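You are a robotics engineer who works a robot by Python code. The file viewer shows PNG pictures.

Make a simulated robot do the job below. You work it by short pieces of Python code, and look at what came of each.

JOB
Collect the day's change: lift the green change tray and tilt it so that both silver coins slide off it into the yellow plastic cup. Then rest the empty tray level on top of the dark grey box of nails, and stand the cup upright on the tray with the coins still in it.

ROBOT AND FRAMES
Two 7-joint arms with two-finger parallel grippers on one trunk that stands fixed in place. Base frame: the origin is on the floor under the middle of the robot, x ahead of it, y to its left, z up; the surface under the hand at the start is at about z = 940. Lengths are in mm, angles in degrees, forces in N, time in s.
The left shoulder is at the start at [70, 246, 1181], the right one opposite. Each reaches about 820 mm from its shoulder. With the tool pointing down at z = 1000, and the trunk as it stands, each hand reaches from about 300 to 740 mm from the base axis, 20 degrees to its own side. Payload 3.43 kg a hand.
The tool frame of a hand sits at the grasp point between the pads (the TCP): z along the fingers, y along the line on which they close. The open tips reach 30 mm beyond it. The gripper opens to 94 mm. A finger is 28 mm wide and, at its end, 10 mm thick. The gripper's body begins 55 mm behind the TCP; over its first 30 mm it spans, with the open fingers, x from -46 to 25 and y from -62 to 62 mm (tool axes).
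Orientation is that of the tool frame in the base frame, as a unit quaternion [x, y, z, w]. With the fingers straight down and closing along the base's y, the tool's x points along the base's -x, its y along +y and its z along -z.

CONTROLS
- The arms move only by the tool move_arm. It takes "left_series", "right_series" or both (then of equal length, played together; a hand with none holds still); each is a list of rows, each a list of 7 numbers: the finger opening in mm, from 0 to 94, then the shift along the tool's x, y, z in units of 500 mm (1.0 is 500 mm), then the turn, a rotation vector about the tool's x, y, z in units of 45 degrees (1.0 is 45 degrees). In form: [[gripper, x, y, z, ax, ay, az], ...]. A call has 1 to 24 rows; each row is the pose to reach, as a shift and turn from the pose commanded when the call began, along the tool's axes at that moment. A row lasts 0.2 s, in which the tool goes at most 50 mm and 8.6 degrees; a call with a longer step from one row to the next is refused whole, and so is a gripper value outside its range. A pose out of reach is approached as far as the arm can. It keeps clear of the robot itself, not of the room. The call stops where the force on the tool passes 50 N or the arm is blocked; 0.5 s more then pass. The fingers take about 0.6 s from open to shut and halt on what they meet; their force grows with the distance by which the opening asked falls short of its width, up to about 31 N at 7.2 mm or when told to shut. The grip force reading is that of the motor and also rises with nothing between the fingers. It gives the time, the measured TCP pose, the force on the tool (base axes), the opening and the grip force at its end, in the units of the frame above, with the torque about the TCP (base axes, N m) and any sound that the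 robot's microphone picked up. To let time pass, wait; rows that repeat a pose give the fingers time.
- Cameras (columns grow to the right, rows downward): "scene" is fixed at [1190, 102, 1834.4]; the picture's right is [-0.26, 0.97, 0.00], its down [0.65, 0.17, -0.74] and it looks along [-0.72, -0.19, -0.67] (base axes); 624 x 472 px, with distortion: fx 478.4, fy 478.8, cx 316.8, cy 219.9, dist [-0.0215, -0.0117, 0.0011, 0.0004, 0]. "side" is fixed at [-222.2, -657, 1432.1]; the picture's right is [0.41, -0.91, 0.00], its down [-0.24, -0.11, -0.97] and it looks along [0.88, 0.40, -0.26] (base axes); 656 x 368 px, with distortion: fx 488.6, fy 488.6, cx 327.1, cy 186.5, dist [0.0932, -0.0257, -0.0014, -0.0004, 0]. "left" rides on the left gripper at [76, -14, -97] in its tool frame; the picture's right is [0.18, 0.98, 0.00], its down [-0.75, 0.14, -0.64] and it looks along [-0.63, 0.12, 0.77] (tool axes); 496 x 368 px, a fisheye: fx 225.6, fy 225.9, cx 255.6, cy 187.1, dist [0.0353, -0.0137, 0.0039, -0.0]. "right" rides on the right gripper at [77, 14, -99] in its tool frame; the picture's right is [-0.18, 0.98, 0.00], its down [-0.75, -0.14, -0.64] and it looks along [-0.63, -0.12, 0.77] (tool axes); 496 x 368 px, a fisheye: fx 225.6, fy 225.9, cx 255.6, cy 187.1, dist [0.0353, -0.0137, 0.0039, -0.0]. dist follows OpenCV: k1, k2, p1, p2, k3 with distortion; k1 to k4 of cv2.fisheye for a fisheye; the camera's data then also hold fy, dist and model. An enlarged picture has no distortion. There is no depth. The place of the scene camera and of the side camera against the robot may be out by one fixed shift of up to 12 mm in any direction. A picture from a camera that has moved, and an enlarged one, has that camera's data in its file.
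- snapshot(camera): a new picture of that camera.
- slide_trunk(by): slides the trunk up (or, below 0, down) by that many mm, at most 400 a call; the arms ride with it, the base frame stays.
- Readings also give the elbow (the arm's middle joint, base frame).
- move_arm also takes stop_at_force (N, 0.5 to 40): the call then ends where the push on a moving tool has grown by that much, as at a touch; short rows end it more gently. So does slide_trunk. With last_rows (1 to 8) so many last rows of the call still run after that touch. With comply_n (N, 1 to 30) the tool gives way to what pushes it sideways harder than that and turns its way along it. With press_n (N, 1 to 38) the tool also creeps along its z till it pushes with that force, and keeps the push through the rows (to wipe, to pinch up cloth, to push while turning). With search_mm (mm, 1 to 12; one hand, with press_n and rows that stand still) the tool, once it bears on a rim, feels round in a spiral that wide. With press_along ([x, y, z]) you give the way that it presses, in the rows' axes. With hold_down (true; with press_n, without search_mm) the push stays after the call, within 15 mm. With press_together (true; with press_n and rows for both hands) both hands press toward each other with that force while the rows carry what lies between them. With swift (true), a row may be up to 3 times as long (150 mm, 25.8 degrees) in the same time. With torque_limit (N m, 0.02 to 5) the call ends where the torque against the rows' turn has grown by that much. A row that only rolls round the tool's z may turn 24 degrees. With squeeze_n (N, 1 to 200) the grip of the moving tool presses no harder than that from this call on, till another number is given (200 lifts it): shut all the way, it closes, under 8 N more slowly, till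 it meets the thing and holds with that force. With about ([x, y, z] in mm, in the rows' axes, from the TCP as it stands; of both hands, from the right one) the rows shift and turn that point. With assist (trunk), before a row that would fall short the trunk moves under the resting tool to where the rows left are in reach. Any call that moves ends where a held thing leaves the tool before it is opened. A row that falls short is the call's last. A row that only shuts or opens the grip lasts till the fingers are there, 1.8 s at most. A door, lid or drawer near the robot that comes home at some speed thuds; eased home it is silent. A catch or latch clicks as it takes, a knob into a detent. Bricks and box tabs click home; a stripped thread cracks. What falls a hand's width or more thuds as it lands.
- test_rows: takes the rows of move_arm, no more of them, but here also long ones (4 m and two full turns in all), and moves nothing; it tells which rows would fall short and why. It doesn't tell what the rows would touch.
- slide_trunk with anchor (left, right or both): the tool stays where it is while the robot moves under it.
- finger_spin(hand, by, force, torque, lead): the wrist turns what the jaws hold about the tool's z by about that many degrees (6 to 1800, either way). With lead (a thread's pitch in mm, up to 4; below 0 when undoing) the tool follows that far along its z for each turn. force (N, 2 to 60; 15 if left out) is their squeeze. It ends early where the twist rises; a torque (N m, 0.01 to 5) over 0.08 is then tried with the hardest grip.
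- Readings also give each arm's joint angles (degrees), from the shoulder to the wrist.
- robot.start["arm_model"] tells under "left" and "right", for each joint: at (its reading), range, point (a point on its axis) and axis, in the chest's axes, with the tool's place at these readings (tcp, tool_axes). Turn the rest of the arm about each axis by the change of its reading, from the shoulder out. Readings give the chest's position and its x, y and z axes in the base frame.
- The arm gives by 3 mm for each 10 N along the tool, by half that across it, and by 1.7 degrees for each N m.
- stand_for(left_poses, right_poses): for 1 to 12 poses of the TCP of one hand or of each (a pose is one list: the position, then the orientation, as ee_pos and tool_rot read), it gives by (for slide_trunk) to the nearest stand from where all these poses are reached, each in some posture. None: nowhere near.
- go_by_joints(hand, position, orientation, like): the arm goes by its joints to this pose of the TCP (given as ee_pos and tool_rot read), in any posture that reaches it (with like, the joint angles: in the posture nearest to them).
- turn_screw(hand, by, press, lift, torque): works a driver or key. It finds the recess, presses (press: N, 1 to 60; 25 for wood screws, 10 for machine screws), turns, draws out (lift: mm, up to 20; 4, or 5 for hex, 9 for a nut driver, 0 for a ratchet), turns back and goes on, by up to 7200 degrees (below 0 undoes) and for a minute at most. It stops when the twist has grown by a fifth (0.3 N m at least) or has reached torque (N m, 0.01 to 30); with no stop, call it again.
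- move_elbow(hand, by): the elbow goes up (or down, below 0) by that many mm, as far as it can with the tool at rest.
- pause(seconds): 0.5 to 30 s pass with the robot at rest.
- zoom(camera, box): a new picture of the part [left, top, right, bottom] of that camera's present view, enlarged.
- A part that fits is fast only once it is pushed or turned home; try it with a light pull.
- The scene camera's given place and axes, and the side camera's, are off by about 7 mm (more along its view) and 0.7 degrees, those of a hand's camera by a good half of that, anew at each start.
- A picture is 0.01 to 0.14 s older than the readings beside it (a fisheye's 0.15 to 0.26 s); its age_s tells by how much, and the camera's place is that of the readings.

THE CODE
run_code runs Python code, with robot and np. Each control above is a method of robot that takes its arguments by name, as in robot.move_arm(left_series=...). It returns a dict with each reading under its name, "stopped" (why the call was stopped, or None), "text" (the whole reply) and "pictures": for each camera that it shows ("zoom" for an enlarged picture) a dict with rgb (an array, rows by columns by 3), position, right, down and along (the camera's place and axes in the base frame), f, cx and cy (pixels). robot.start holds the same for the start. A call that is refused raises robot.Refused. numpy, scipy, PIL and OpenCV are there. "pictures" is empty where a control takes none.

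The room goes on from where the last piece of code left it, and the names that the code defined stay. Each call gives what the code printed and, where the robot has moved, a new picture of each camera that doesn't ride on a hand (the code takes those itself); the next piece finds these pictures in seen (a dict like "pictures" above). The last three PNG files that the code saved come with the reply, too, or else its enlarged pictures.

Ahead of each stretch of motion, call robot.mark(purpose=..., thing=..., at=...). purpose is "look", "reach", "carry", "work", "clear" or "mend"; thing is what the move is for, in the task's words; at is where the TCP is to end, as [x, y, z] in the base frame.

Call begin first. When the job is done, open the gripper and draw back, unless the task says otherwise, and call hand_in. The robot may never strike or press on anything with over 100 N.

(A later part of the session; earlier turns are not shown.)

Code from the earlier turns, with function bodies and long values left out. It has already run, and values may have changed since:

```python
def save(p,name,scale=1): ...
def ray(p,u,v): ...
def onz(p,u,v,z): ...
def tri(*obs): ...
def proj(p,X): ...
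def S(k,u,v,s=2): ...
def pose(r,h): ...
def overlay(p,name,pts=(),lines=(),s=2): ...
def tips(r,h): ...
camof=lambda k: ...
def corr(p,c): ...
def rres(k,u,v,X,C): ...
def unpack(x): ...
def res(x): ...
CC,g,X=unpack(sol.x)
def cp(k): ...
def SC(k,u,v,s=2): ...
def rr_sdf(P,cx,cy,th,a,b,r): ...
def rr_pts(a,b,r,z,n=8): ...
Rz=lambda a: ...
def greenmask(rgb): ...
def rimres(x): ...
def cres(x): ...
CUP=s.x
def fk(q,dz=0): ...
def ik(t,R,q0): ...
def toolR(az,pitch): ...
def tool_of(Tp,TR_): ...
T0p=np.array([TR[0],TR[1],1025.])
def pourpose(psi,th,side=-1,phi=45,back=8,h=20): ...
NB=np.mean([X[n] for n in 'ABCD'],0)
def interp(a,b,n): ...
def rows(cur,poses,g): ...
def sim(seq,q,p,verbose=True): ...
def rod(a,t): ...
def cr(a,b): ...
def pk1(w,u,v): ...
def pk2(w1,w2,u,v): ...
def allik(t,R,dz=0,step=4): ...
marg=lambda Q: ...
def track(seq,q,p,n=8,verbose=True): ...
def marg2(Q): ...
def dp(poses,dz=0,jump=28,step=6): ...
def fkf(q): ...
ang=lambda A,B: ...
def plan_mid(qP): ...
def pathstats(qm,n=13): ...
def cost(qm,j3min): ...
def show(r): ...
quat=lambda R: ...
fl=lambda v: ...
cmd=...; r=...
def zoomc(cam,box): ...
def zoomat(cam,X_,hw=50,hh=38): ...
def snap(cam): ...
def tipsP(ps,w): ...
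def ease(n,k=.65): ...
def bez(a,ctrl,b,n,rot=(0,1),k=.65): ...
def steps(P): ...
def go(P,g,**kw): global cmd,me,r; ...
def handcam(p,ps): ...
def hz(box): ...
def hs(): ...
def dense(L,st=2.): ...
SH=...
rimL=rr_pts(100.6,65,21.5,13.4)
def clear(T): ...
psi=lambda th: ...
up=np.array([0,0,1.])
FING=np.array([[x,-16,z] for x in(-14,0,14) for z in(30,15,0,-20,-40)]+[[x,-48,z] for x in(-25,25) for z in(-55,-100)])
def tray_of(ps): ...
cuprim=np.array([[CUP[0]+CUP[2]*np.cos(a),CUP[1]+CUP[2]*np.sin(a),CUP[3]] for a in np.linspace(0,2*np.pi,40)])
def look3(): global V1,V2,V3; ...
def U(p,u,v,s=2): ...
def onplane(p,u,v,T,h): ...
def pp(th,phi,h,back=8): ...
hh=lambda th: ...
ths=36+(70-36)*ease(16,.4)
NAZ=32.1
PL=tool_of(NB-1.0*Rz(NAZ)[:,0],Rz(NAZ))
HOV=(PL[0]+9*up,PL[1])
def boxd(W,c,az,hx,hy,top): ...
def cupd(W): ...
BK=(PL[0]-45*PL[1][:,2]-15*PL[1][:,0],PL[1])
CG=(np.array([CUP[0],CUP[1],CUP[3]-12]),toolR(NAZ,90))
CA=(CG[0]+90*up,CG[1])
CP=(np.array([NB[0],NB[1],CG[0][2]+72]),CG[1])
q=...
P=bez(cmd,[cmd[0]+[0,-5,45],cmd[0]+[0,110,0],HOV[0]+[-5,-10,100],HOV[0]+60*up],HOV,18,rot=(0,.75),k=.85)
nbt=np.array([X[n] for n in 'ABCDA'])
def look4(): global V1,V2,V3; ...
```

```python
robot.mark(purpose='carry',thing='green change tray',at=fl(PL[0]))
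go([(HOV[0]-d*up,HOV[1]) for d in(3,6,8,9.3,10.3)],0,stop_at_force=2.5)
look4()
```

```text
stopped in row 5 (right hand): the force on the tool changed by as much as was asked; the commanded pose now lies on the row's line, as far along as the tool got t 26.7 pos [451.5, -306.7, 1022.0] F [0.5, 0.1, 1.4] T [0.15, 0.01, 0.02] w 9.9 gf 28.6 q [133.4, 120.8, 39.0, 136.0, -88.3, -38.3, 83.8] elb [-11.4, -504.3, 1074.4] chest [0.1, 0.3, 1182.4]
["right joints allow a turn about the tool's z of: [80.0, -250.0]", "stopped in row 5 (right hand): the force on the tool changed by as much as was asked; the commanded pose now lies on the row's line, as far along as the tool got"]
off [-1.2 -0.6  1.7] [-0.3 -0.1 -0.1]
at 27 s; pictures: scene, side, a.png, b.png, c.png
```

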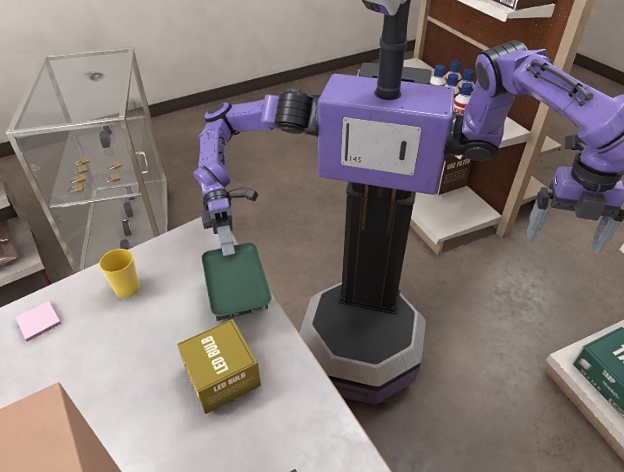

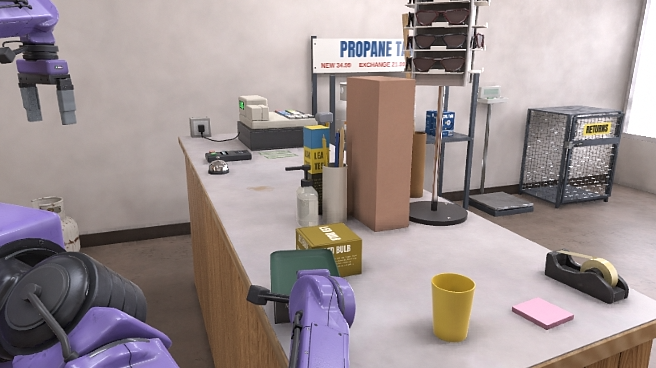

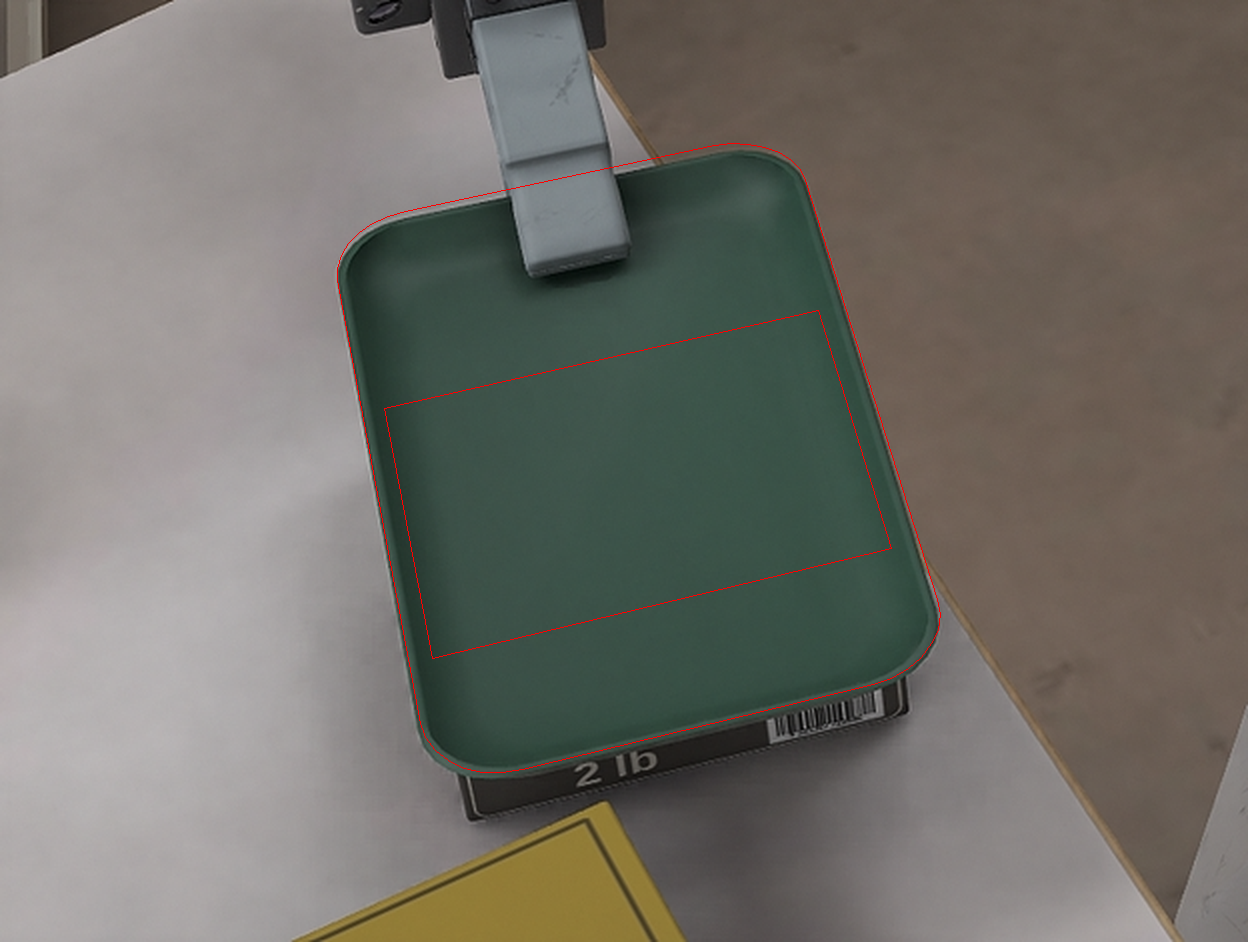

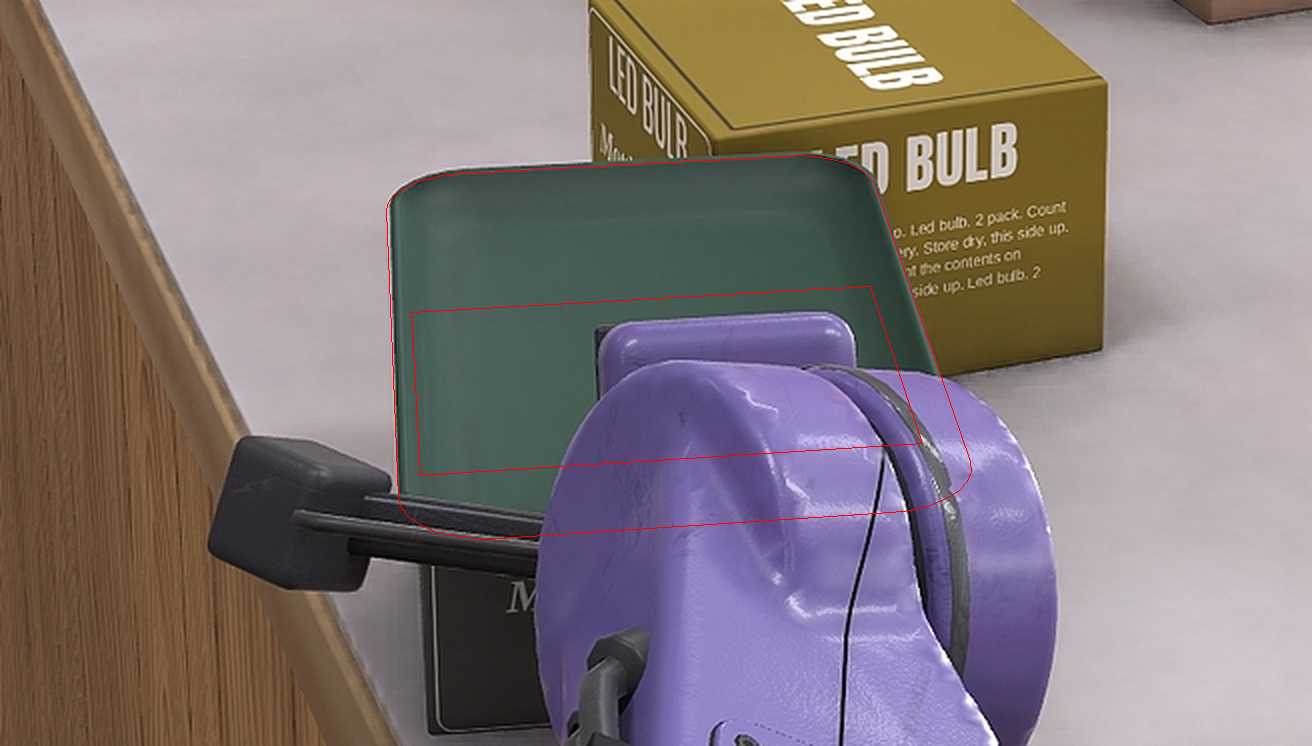

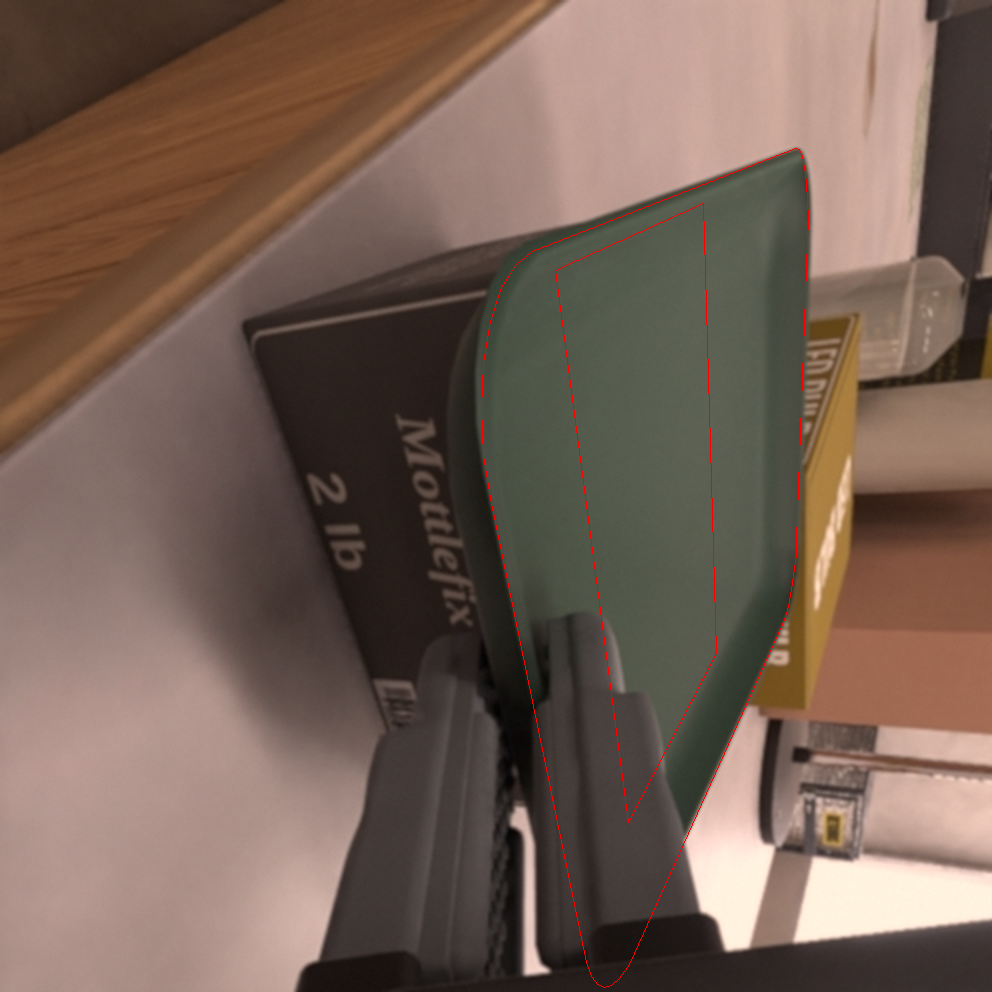

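```python
cmd=(HOV[0]-9.5*up,HOV[1])
Va=zoomat('scene',np.r_[CUP[:2],1000],40,32);overlay(Va,'a.png',lines=[cuprim])
Vb=zoomat('side',np.r_[CUP[:2],1000],60,42);overlay(Vb,'b.png',lines=[cuprim])
TW=NB+SH@Rz(NAZ).T
def handclear(ps,w,W):
    L=(W-ps[0])@ps[1];o=[]
    for c,h in(([0,w/2+6,-15],[14,7.5,45]),([0,-w/2-6,-15],[14,7.5,45]),([-10,0,-90],[36,62,35]),([77,14,-99],[22,22,22])):
        q=np.abs(L-c)-h;o.append((np.linalg.norm(np.maximum(q,0),axis=1)+np.minimum(q.max(1),0)).min())
    return round(min(o))
CW=np.vstack([np.c_[CUP[:2]+(cuprim[:,:2]-CUP[:2])*(1-.0023*d),cuprim[:,2]-d] for d in range(0,100,8)])
zt=cmd[1][:,2];xt=cmd[1][:,0]
for az in(32,10,-10):
    CG=(np.array([CUP[0],CUP[1],CUP[3]-12]),toolR(az,90));CA=(CG[0]+85*up,CG[1]);CP=(np.array([NB[0],NB[1],CG[0][2]+72]),CG[1])
    Pm=bez(cmd,[cmd[0]-95*zt-10*xt,cmd[0]-70*zt-60*xt+40*up,CA[0]+[-70,40,45]],CA,17,rot=(.16,.95),k=.75)
    print(az,steps(Pm));track([('a',Pm[4]),('b',Pm[9]),('CA',CA),('CG',CG),('up',CA),('CP',CP),('out',(CP[0]+80*up,CP[1]))],np.array(r['right_joint angles']),cmd,n=5)
    if az==32: keep=(CG,CA,CP,Pm)
CG,CA,CP,Pm=keep
gs=np.interp(np.arange(17),[0,4,11],[40,44,94])
for p_,g_ in zip(Pm,gs): print(p_[0],round(g_),handclear(p_,g_,TW),handclear(p_,g_,CW))
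print(robot.test_rows(right_series=rows(cmd,Pm+[CG,CA,CP],40))['text'])
```

```text
32 (np.float64(26.2), np.float64(6.6))
   a [ 422.9 -357.9 1061.3] [129.5 126.1  57.3 135.8 -69.3 -58.8  83.1] err 0 marg 8 j6 43 trav 20 elb [ -35.6 -495.4 1073.2] wr [ 285.  -444.4 1159.2]
   b [ 485.2 -449.  1117.9] [129.4  91.   68.1 103.2 -48.  -97.9 101.3] err 0 marg 13 j6 66 trav 39 elb [  94.5 -536.7 1186.9] wr [ 412.2 -494.8 1287.2]
   CA [ 578.  -524.2 1113.4] [ 116.8   52.8   63.1   49.7  -34.4 -118.9   92.3] err 0 marg 42 j6 102 trav 53 elb [ 251.4 -461.3 1257.9] wr [ 578.  -524.2 1303.4]
   CG [ 578.  -524.2 1028.4] [ 109.4   56.5   62.4   55.7  -41.8 -105.1   87.4] err 0 marg 48 j6 105 trav 14 elb [ 246.3 -473.6 1228.8] wr [ 578.  -524.2 1218.4]
   up [ 578.  -524.2 1113.4] [ 116.9   52.8   62.9   49.7  -34.3 -118.9   92.3] err 0 marg 45 j6 108 trav 14 elb [ 251.4 -461.2 1258. ] wr [ 578.  -524.2 1303.4]
   CP [ 542.2 -250.3 1100.4] [ 123.9   45.5   61.6   89.9  -33.4 -106.   129.6] err 0 marg 42 j6 106 trav 44 elb [ 261.9 -435.  1293.3] wr [ 542.3 -250.3 1290.4]
   out [ 542.2 -250.3 1180.4] [ 131.1   41.6   62.    82.7  -21.5 -117.3  132.3] err 0 marg 39 j6 108 trav 12 elb [ 255.7 -419.1 1324.7] wr [ 542.3 -250.3 1370.4]
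10 (np.float64(26.2), np.float64(7.0))
   a [ 422.9 -357.9 1061.3] [129.1 126.3  57.4 136.5 -71.  -58.   85.8] err 0 marg 7 j6 43 trav 20 elb [ -37.1 -494.8 1073.4] wr [ 283.1 -441.6 1159. ]
   b [ 485.2 -449.  1117.9] [128.1  91.8  69.8 105.5 -51.8 -96.9 115.9] err 0 marg 12 j6 65 trav 40 elb [  91.2 -537.  1184.7] wr [ 406.9 -485.9 1287. ]
   CA [ 578.  -524.2 1113.4] [ 116.4   52.9   64.    49.7  -34.8 -119.3  114.6] err 0 marg 43 j6 101 trav 56 elb [ 251.5 -461.6 1256.7] wr [ 578.  -524.2 1303.4]
   CG [ 578.  -524.2 1028.4] [ 108.9   56.6   63.4   55.7  -42.2 -105.5  109.6] err 0 marg 48 j6 106 trav 14 elb [ 246.2 -473.9 1227.6] wr [ 578.  -524.2 1218.4]
   up [ 578.  -524.2 1113.4] [ 116.4   52.9   63.9   49.7  -34.7 -119.3  114.6] err 0 marg 45 j6 108 trav 14 elb [ 251.5 -461.5 1256.9] wr [ 578.  -524.2 1303.4]
   CP [ 542.2 -250.3 1100.4] [ 123.4   45.7   62.4   89.9  -33.6 -106.5  152. ] err 0 marg 20 j6 107 trav 44 elb [ 262.3 -435.7 1291.3] wr [ 542.3 -250.3 1290.4]
   out [ 542.2 -250.3 1180.4] [ 130.6   41.8   62.7   82.7  -21.7 -117.8  154.8] err 0 marg 17 j6 109 trav 12 elb [ 256.4 -419.8 1323. ] wr [ 542.3 -250.3 1370.4]
-10 (np.float64(26.2), np.float64(7.8))
   a [ 422.9 -357.9 1061.3] [128.8 126.6  57.5 137.1 -72.7 -57.3  88.3] err 0 marg 7 j6 42 trav 19 elb [ -38.7 -494.1 1073.3] wr [ 281.3 -439.1 1158.6]
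   b [ 485.2 -449.  1117.9] [127.1  92.5  71.  107.6 -55.4 -96.1 129.3] err 0 marg 11 j6 64 trav 45 elb [  88.6 -537.2 1183.1] wr [ 402.4 -477.5 1286.5]
   CA [ 578.  -524.2 1113.4] [ 116.    53.    64.8   49.7  -35.1 -119.6  134.8] err 0 marg 36 j6 100 trav 58 elb [ 251.6 -461.8 1255.8] wr [ 578.  -524.2 1303.4]
   CG [ 578.  -524.2 1028.4] [ 108.5   56.7   64.1   55.7  -42.5 -105.8  129.8] err 0 marg 38 j6 106 trav 14 elb [ 246.1 -474.1 1226.6] wr [ 578.  -524.2 1218.4]
   up [ 578.  -524.2 1113.4] [ 116.1   53.    64.6   49.7  -35.  -119.6  134.8] err 0 marg 37 j6 108 trav 14 elb [ 251.6 -461.8 1256. ] wr [ 578.  -524.2 1303.4]
   CP [ 542.2 -250.3 1100.4] [ 123.4   45.7   62.4   89.9  -33.6 -106.5  172. ] err 0 marg 0 j6 107 trav 43 elb [ 262.3 -435.6 1291.4] wr [ 542.3 -250.3 1290.4]
   out [ 542.2 -250.3 1180.4] [ 133.7   40.4   58.    82.7  -20.5 -114.8  172. ] err 0 marg 0 j6 108 trav 13 elb [ 252.2 -415.3 1333.4] wr [ 542.3 -250.3 1370.4]
[ 447.7 -310.2 1024.2] 40 15 173
[ 440.2 -317.3 1029.6] 41 16 174
[ 431.6 -327.4 1037.5] 42 19 174
[ 424.6 -341.1 1048.2] 43 30 174
[ 422.9 -357.9 1061.3] 44 43 169
[ 428.  -376.1 1075. ] 51 55 158
[ 438.4 -394.7 1088.1] 58 66 139
[ 452.3 -413.1 1099.8] 65 80 120
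[ 468.2 -431.3 1109.8] 73 92 102
[ 485.2 -449.  1117.9] 80 106 85
[ 502.7 -465.8 1123.7] 87 121 73
[ 520.  -481.4 1126.8] 94 136 65
[ 536.4 -495.1 1127.1] 94 150 59
[ 551.2 -506.5 1124.9] 94 162 55
[ 563.4 -515.1 1121. ] 94 171 51
[ 572.5 -521.  1116.7] 94 178 47
[ 578.  -524.2 1113.4] 94 182 44
every row is in reach
at 27 s; pictures: scene, side, a.png, b.png
```

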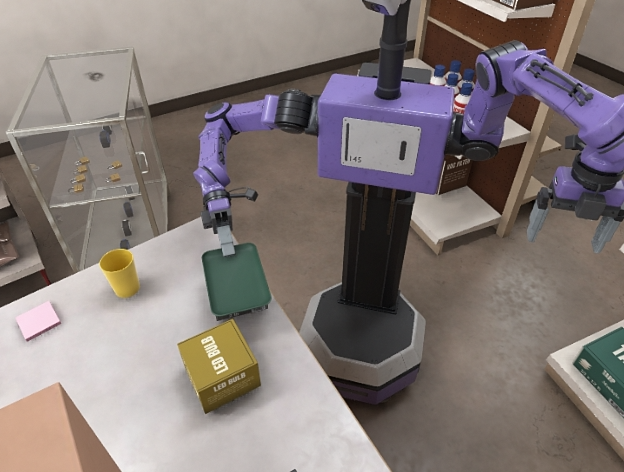

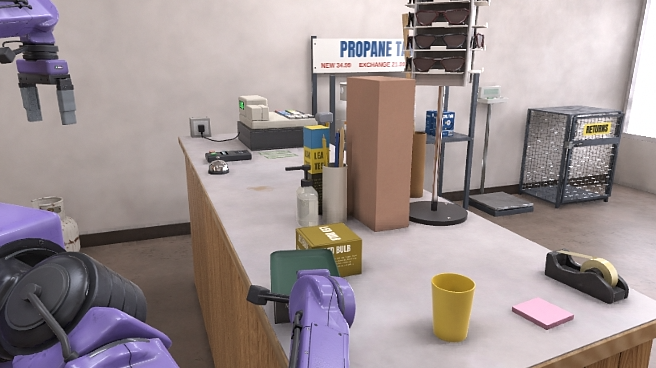

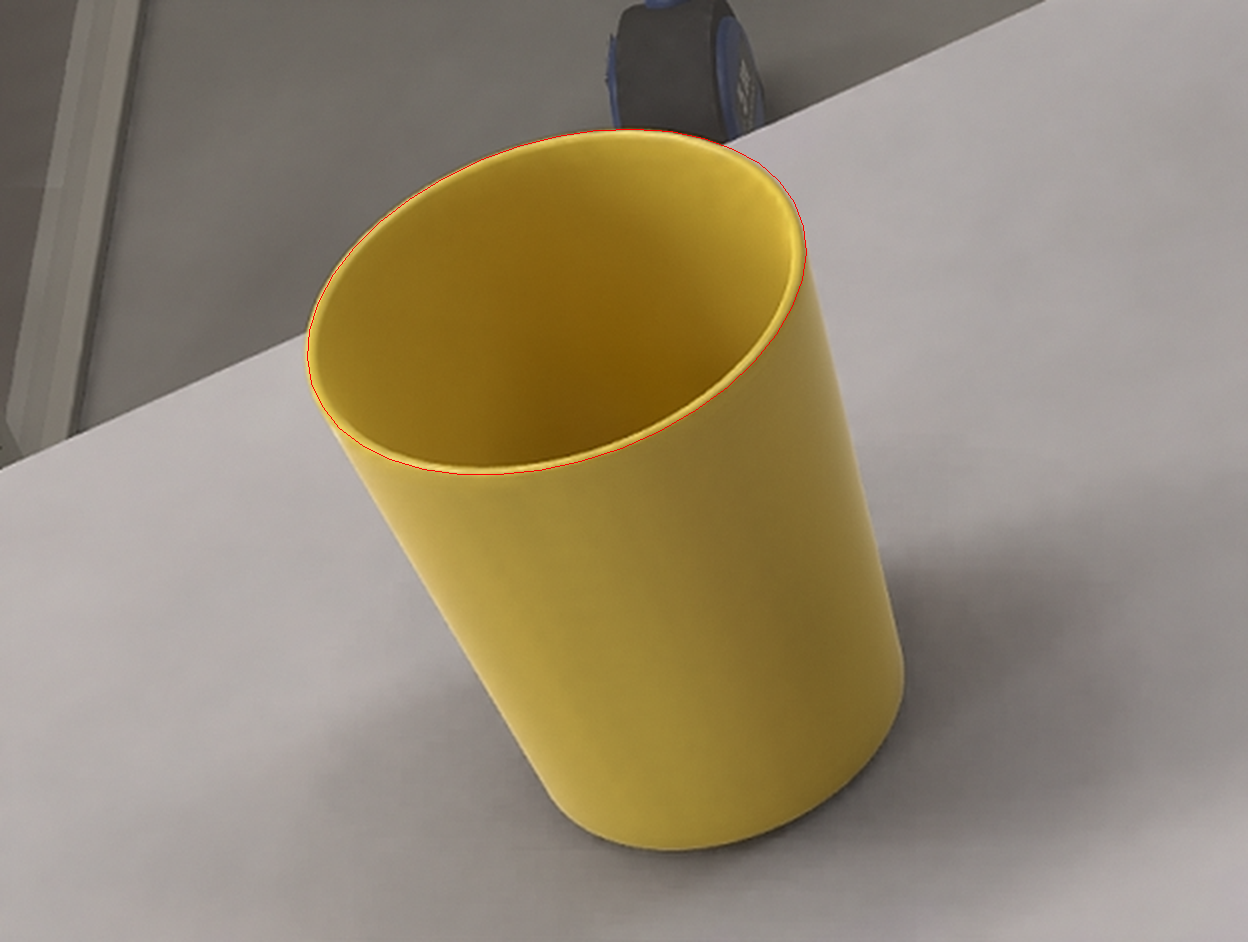

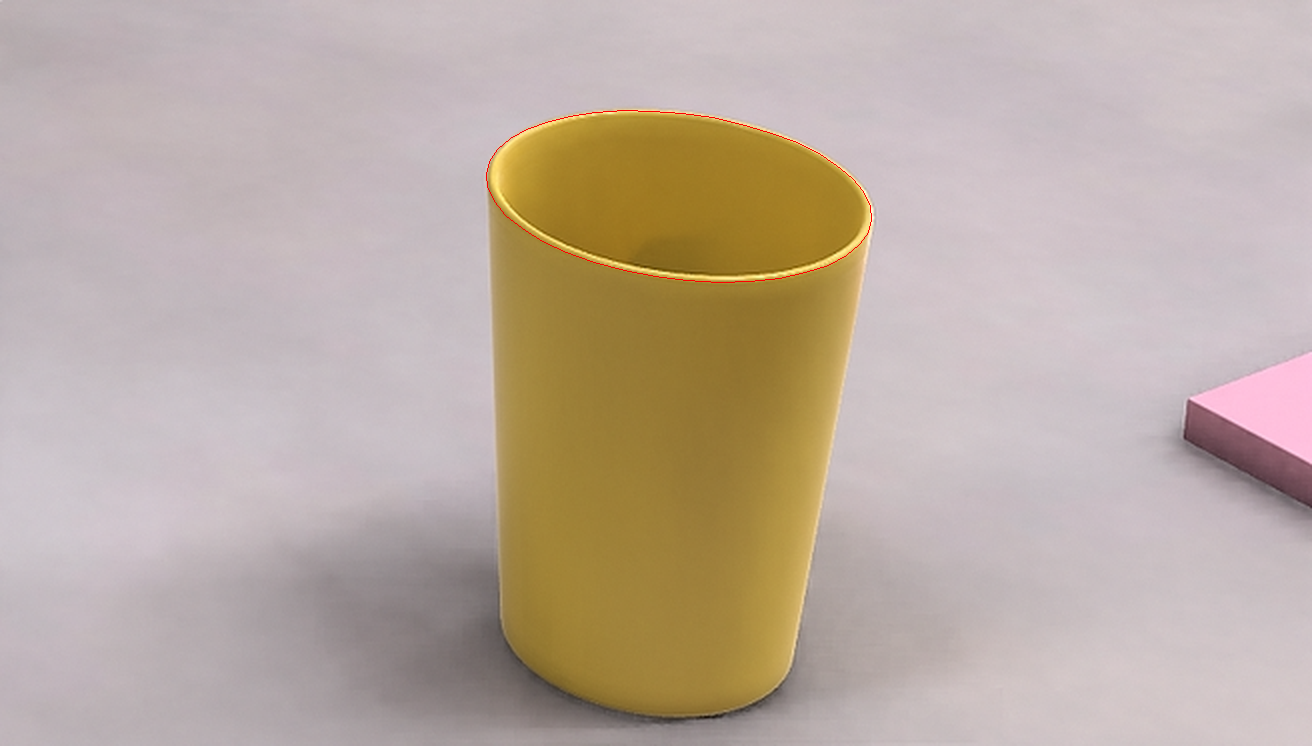

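```python
BK=(cmd[0]-44*zt-10*xt+2*up,cmd[1])
robot.mark(purpose='clear',thing='green change tray',at=fl(BK[0]))
c0=cmd
go([c0,c0]+bez(c0,[c0[0]-28*zt],BK,4,k=.5),[20,40,40,40,41,42])
CA=(CG[0]+90*up,CG[1])
Pm=bez(cmd,[cmd[0]-15*zt-50*xt+40*up,CA[0]+[-70,45,35]],CA,13,rot=(0,1),k=.7)
gs=np.interp(np.arange(13),[0,8],[45,94])
print(steps(Pm),[handclear(p_,g_,TW) for p_,g_ in zip(Pm,gs)],[handclear(p_,g_,CW) for p_,g_ in zip(Pm,gs)])
tx=robot.test_rows(right_series=rows(cmd,Pm,gs))['text'];print(tx)
if r['stopped'] is None and tx.startswith('every'):
    robot.mark(purpose='reach',thing='yellow plastic cup',at=fl(CG[0]))
    go(Pm,gs)
    p=hs();u,v=proj(p,np.r_[CUP[:2],1020])[0];overlay(p,'a.png',lines=[cuprim])
    overlay(hz([int(u-55),int(v-55),int(u+55),int(v+55)]),'b.png',lines=[cuprim])
    V1=zoomat('scene',NB,70,55);overlay(V1,'c.png',lines=[NB+rimL@Rz(NAZ).T,nbt])
```

```text
None t 29.0 pos [424.2, -335.2, 1042.1] F [-0.3, 0.0, -0.8] T [0.0, -0.02, -0.03] w 43.2 gf 0.1 q [128.6, 129.1, 50.3, 138.2, -75.3, -47.3, 76.6] elb [-48.4, -484.5, 1064.8] chest [0.2, 0.3, 1182.4]
["right joints allow a turn about the tool's z of: [100.0, -250.0]"]
off [-0.1  0.5  0.2] [-0.2 -0.   0.2]
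(np.float64(28.0), np.float64(6.7)) [30, 35, 42, 51, 66, 86, 105, 123, 141, 156, 169, 179, 184] [171, 164, 155, 140, 120, 100, 82, 68, 60, 55, 53, 51, 49]
every row is in reach
None t 32.2 pos [576.7, -524.6, 1119.5] F [0.9, -0.7, -0.7] T [0.0, -0.01, -0.03] w 93.8 gf 0.0 q [117.0, 52.6, 63.9, 48.9, -33.8, -120.3, 92.5] elb [249.6, -462.7, 1257.0] chest [0.1, 0.2, 1182.4]
["right joints allow a turn about the tool's z of: [90.0, -280.0]"]
off [-1.3 -0.4  1.1] [-0.1  0.2 -0.3]
at 32 s; pictures: scene, side, a.png, b.png, c.png
```

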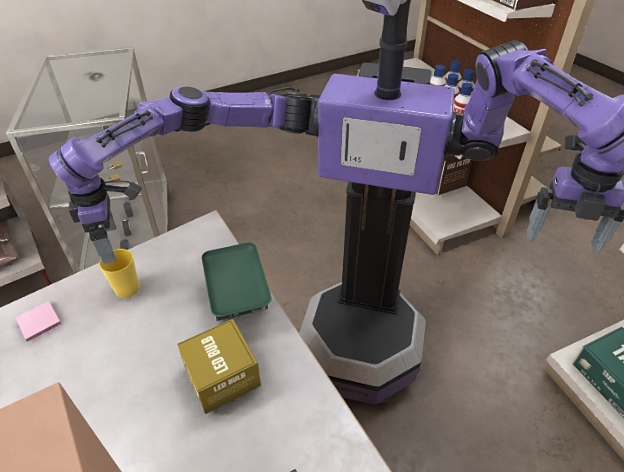

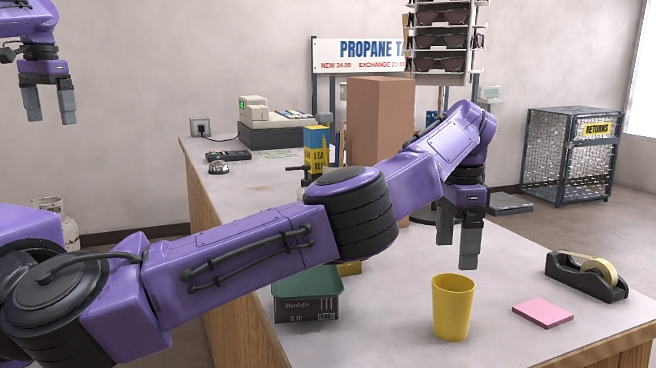

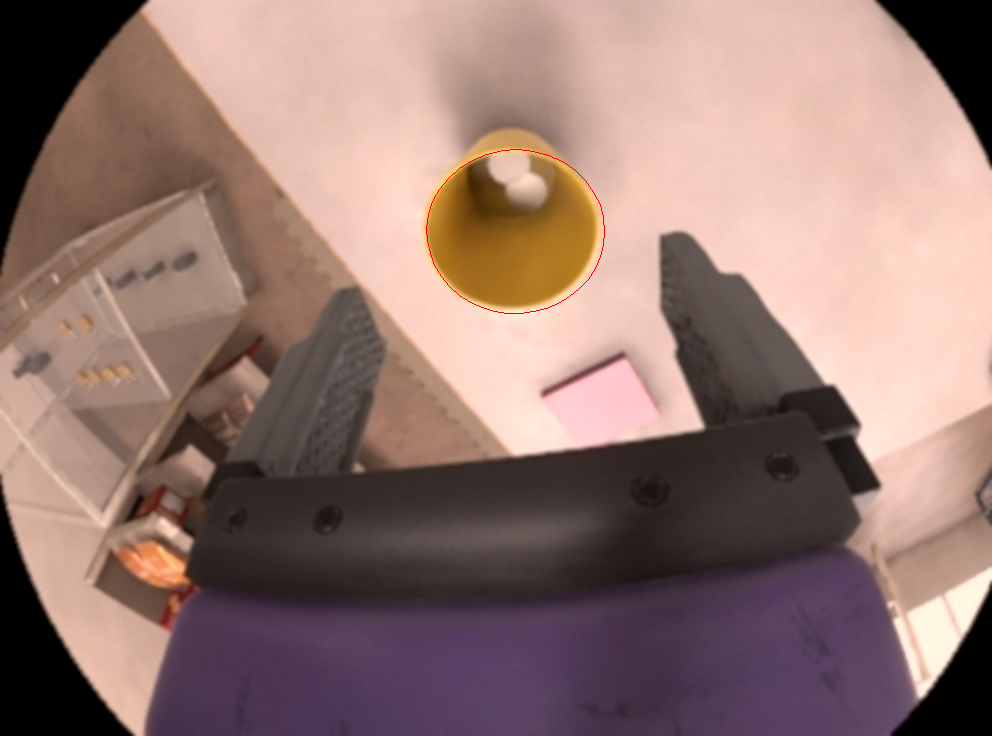

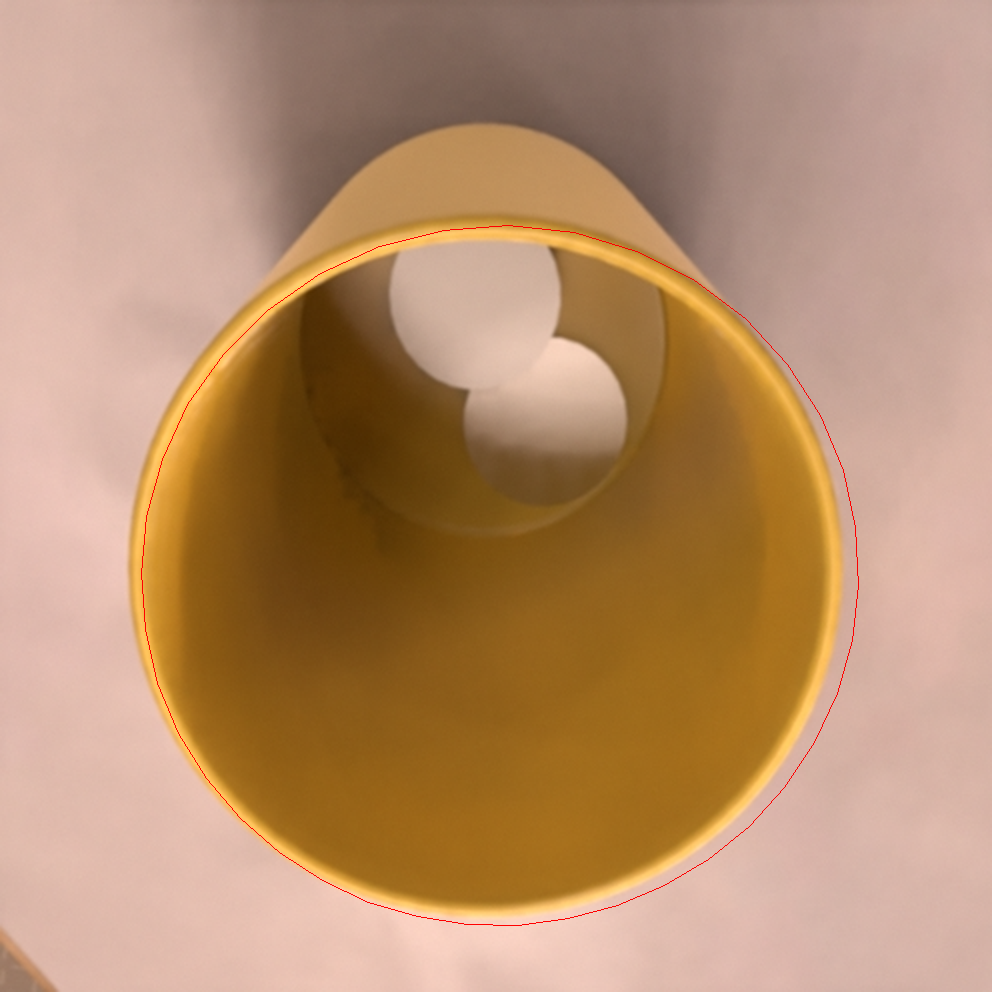

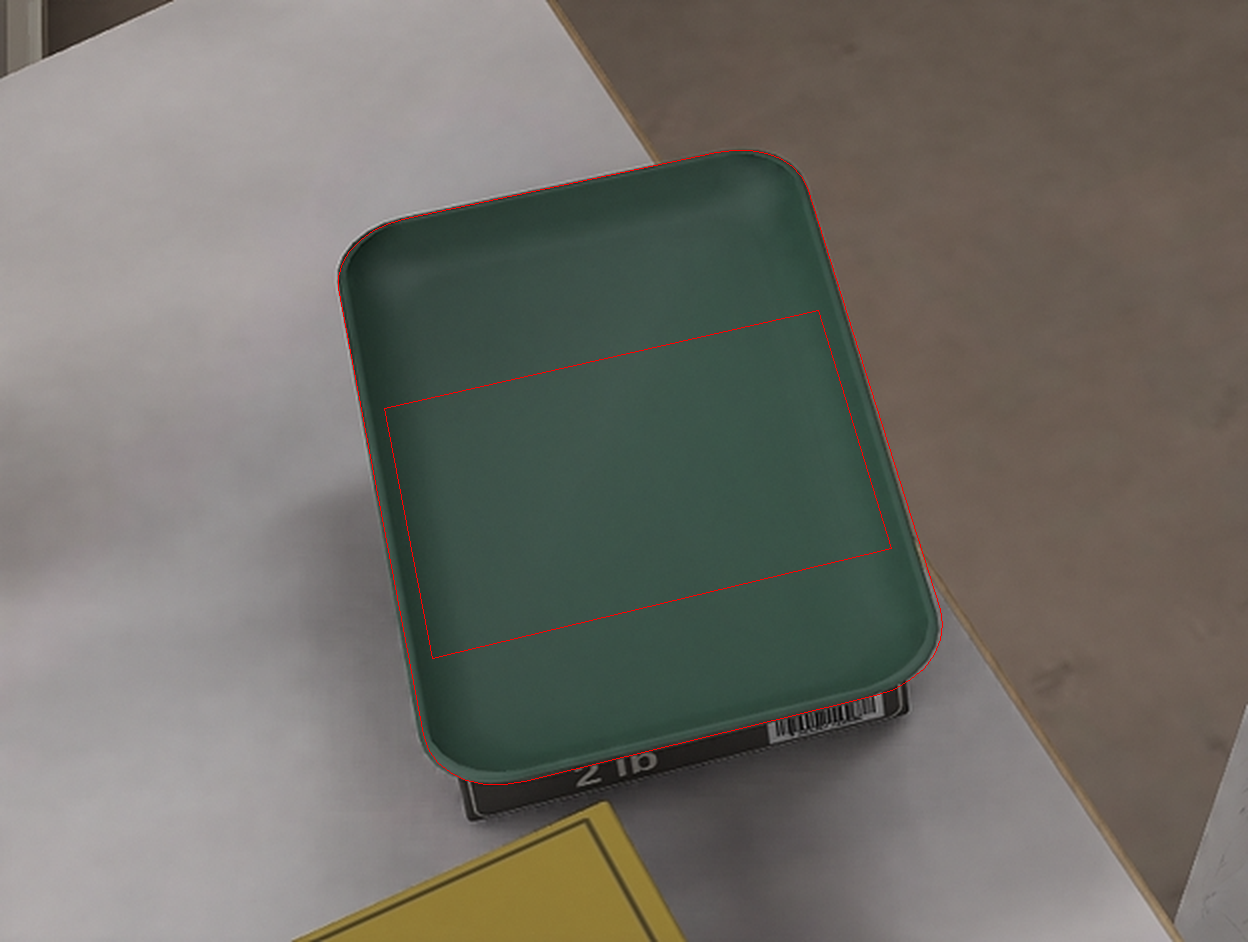

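```python
robot.mark(purpose='reach',thing='yellow plastic cup',at=fl(CG[0]))
P=bez(cmd,[],CG,6,k=.8)
go(P+[CG],[94]*6+[0],squeeze_n=12)
overlay(hs(),'a.png',lines=[cuprim]);overlay(zoomat('side',np.r_[CUP[:2],1010],70,48),'b.png',lines=[cuprim])
```

```text
None t 35.1 pos [577.0, -526.1, 1029.5] F [0.0, -0.1, 0.9] T [0.0, -0.01, 0.02] w 73.6 gf 10.5 q [110.5, 56.3, 60.3, 55.3, -40.6, -104.5, 86.2] elb [244.7, -472.3, 1230.4] chest [0.4, 0.2, 1182.4]
["right joints allow a turn about the tool's z of: [90.0, -270.0]"]
off [-1.  -1.9  1.1] [-0.1  0.2 -0.3]
at 35 s; pictures: scene, side, a.png, b.png
```

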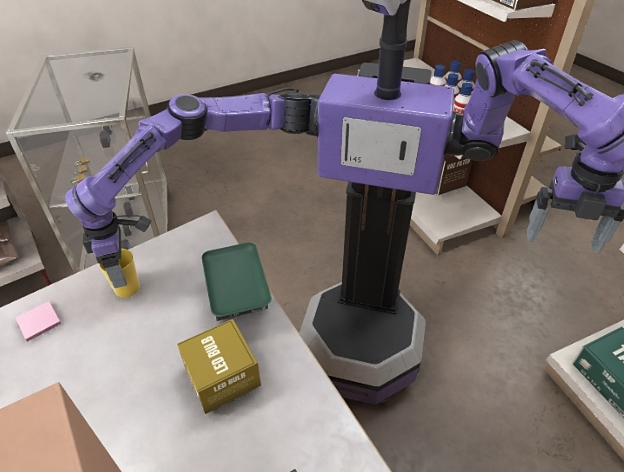

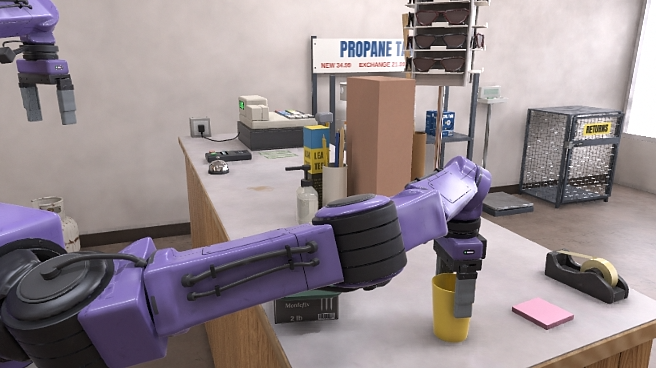

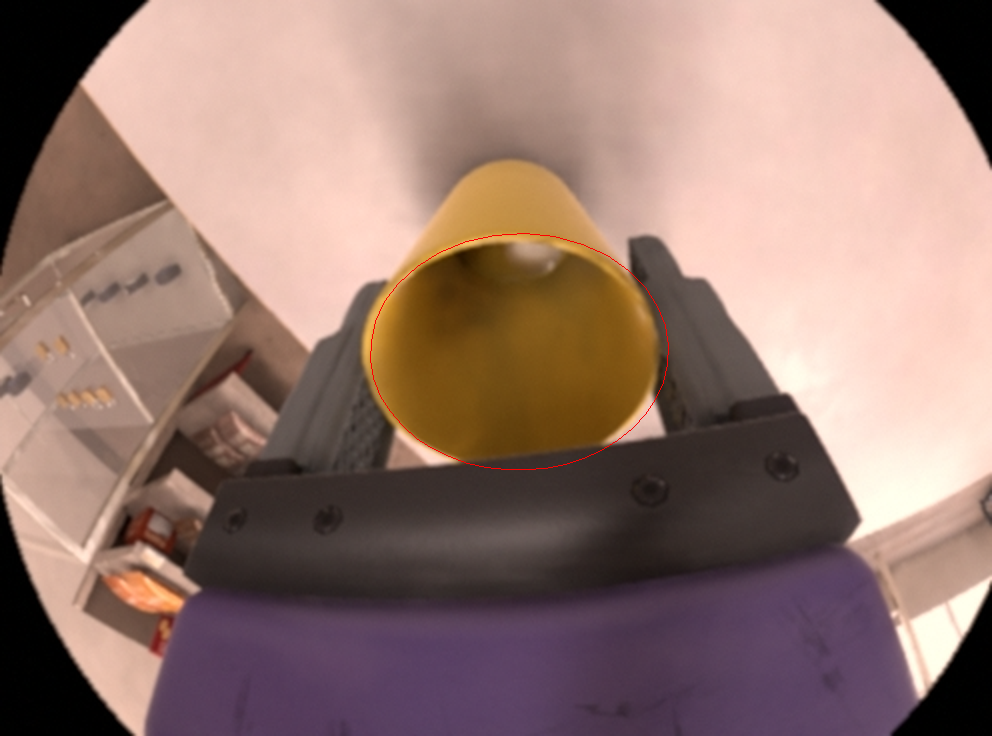

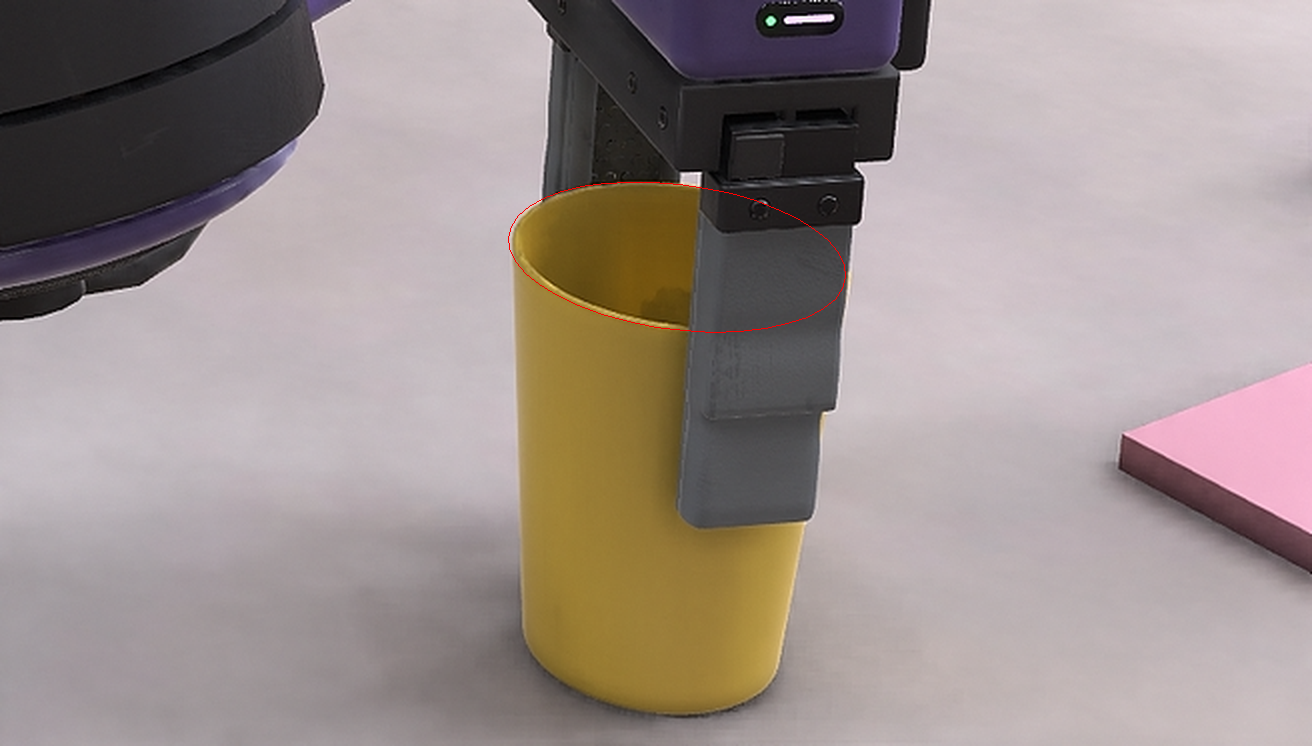

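```python
CP=(np.array([NB[0]+.5,NB[1],CG[0][2]+72.3]),CG[1]);CH2=(CP[0]+8*up,CP[1])
P=bez(cmd,[cmd[0]+130*up,cmd[0]+[-8,60,135],CH2[0]+[5,-40,60],CH2[0]+55*up],CH2,17,k=.85)
ring=np.array([[29*np.cos(a),29*np.sin(a),-87.7] for a in np.linspace(0,6.28,24)])
from scipy.spatial import cKDTree
kd=cKDTree(TW);cl=[round(kd.query(p_[0]+ring)[0].min()) for p_ in P];print(steps(P),cl)
tx=robot.test_rows(right_series=rows(cmd,P,0))['text'];print(tx)
if min(cl[:-2])>15 and tx.startswith('every'):
    robot.mark(purpose='carry',thing='yellow plastic cup',at=fl(CP[0]))
    go(P,0)
    def look5():
        cr_=cuprim-CG[0]+cmd[0];L=[cr_,cmd[0]+ring,NB+rimL@Rz(NAZ).T]
        overlay(hs(),'a.png',lines=L);overlay(zoomat('scene',NB+40*up,70,55),'b.png',lines=L);overlay(zoomat('side',NB+30*up,80,55),'c.png',lines=L)
    look5()
```

```text
(np.float64(31.9), np.float64(0.0)) [177, 172, 164, 155, 142, 124, 102, 80, 61, 50, 48, 46, 41, 39, 30, 18, 11]
every row is in reach
None t 39.0 pos [542.4, -250.7, 1110.7] F [0.7, 0.5, -0.5] T [-0.03, 0.01, 0.0] w 73.5 gf 10.7 q [125.3, 45.0, 61.0, 89.3, -31.9, -106.7, 129.4] elb [258.0, -436.2, 1300.5] chest [0.3, 0.3, 1182.6]
["right joints allow a turn about the tool's z of: [100.0, -340.0]"]
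off [-0.3 -0.4  2. ] [ 0.1  0.1 -0.3]
at 39 s; pictures: scene, side, a.png, b.png, c.png
```

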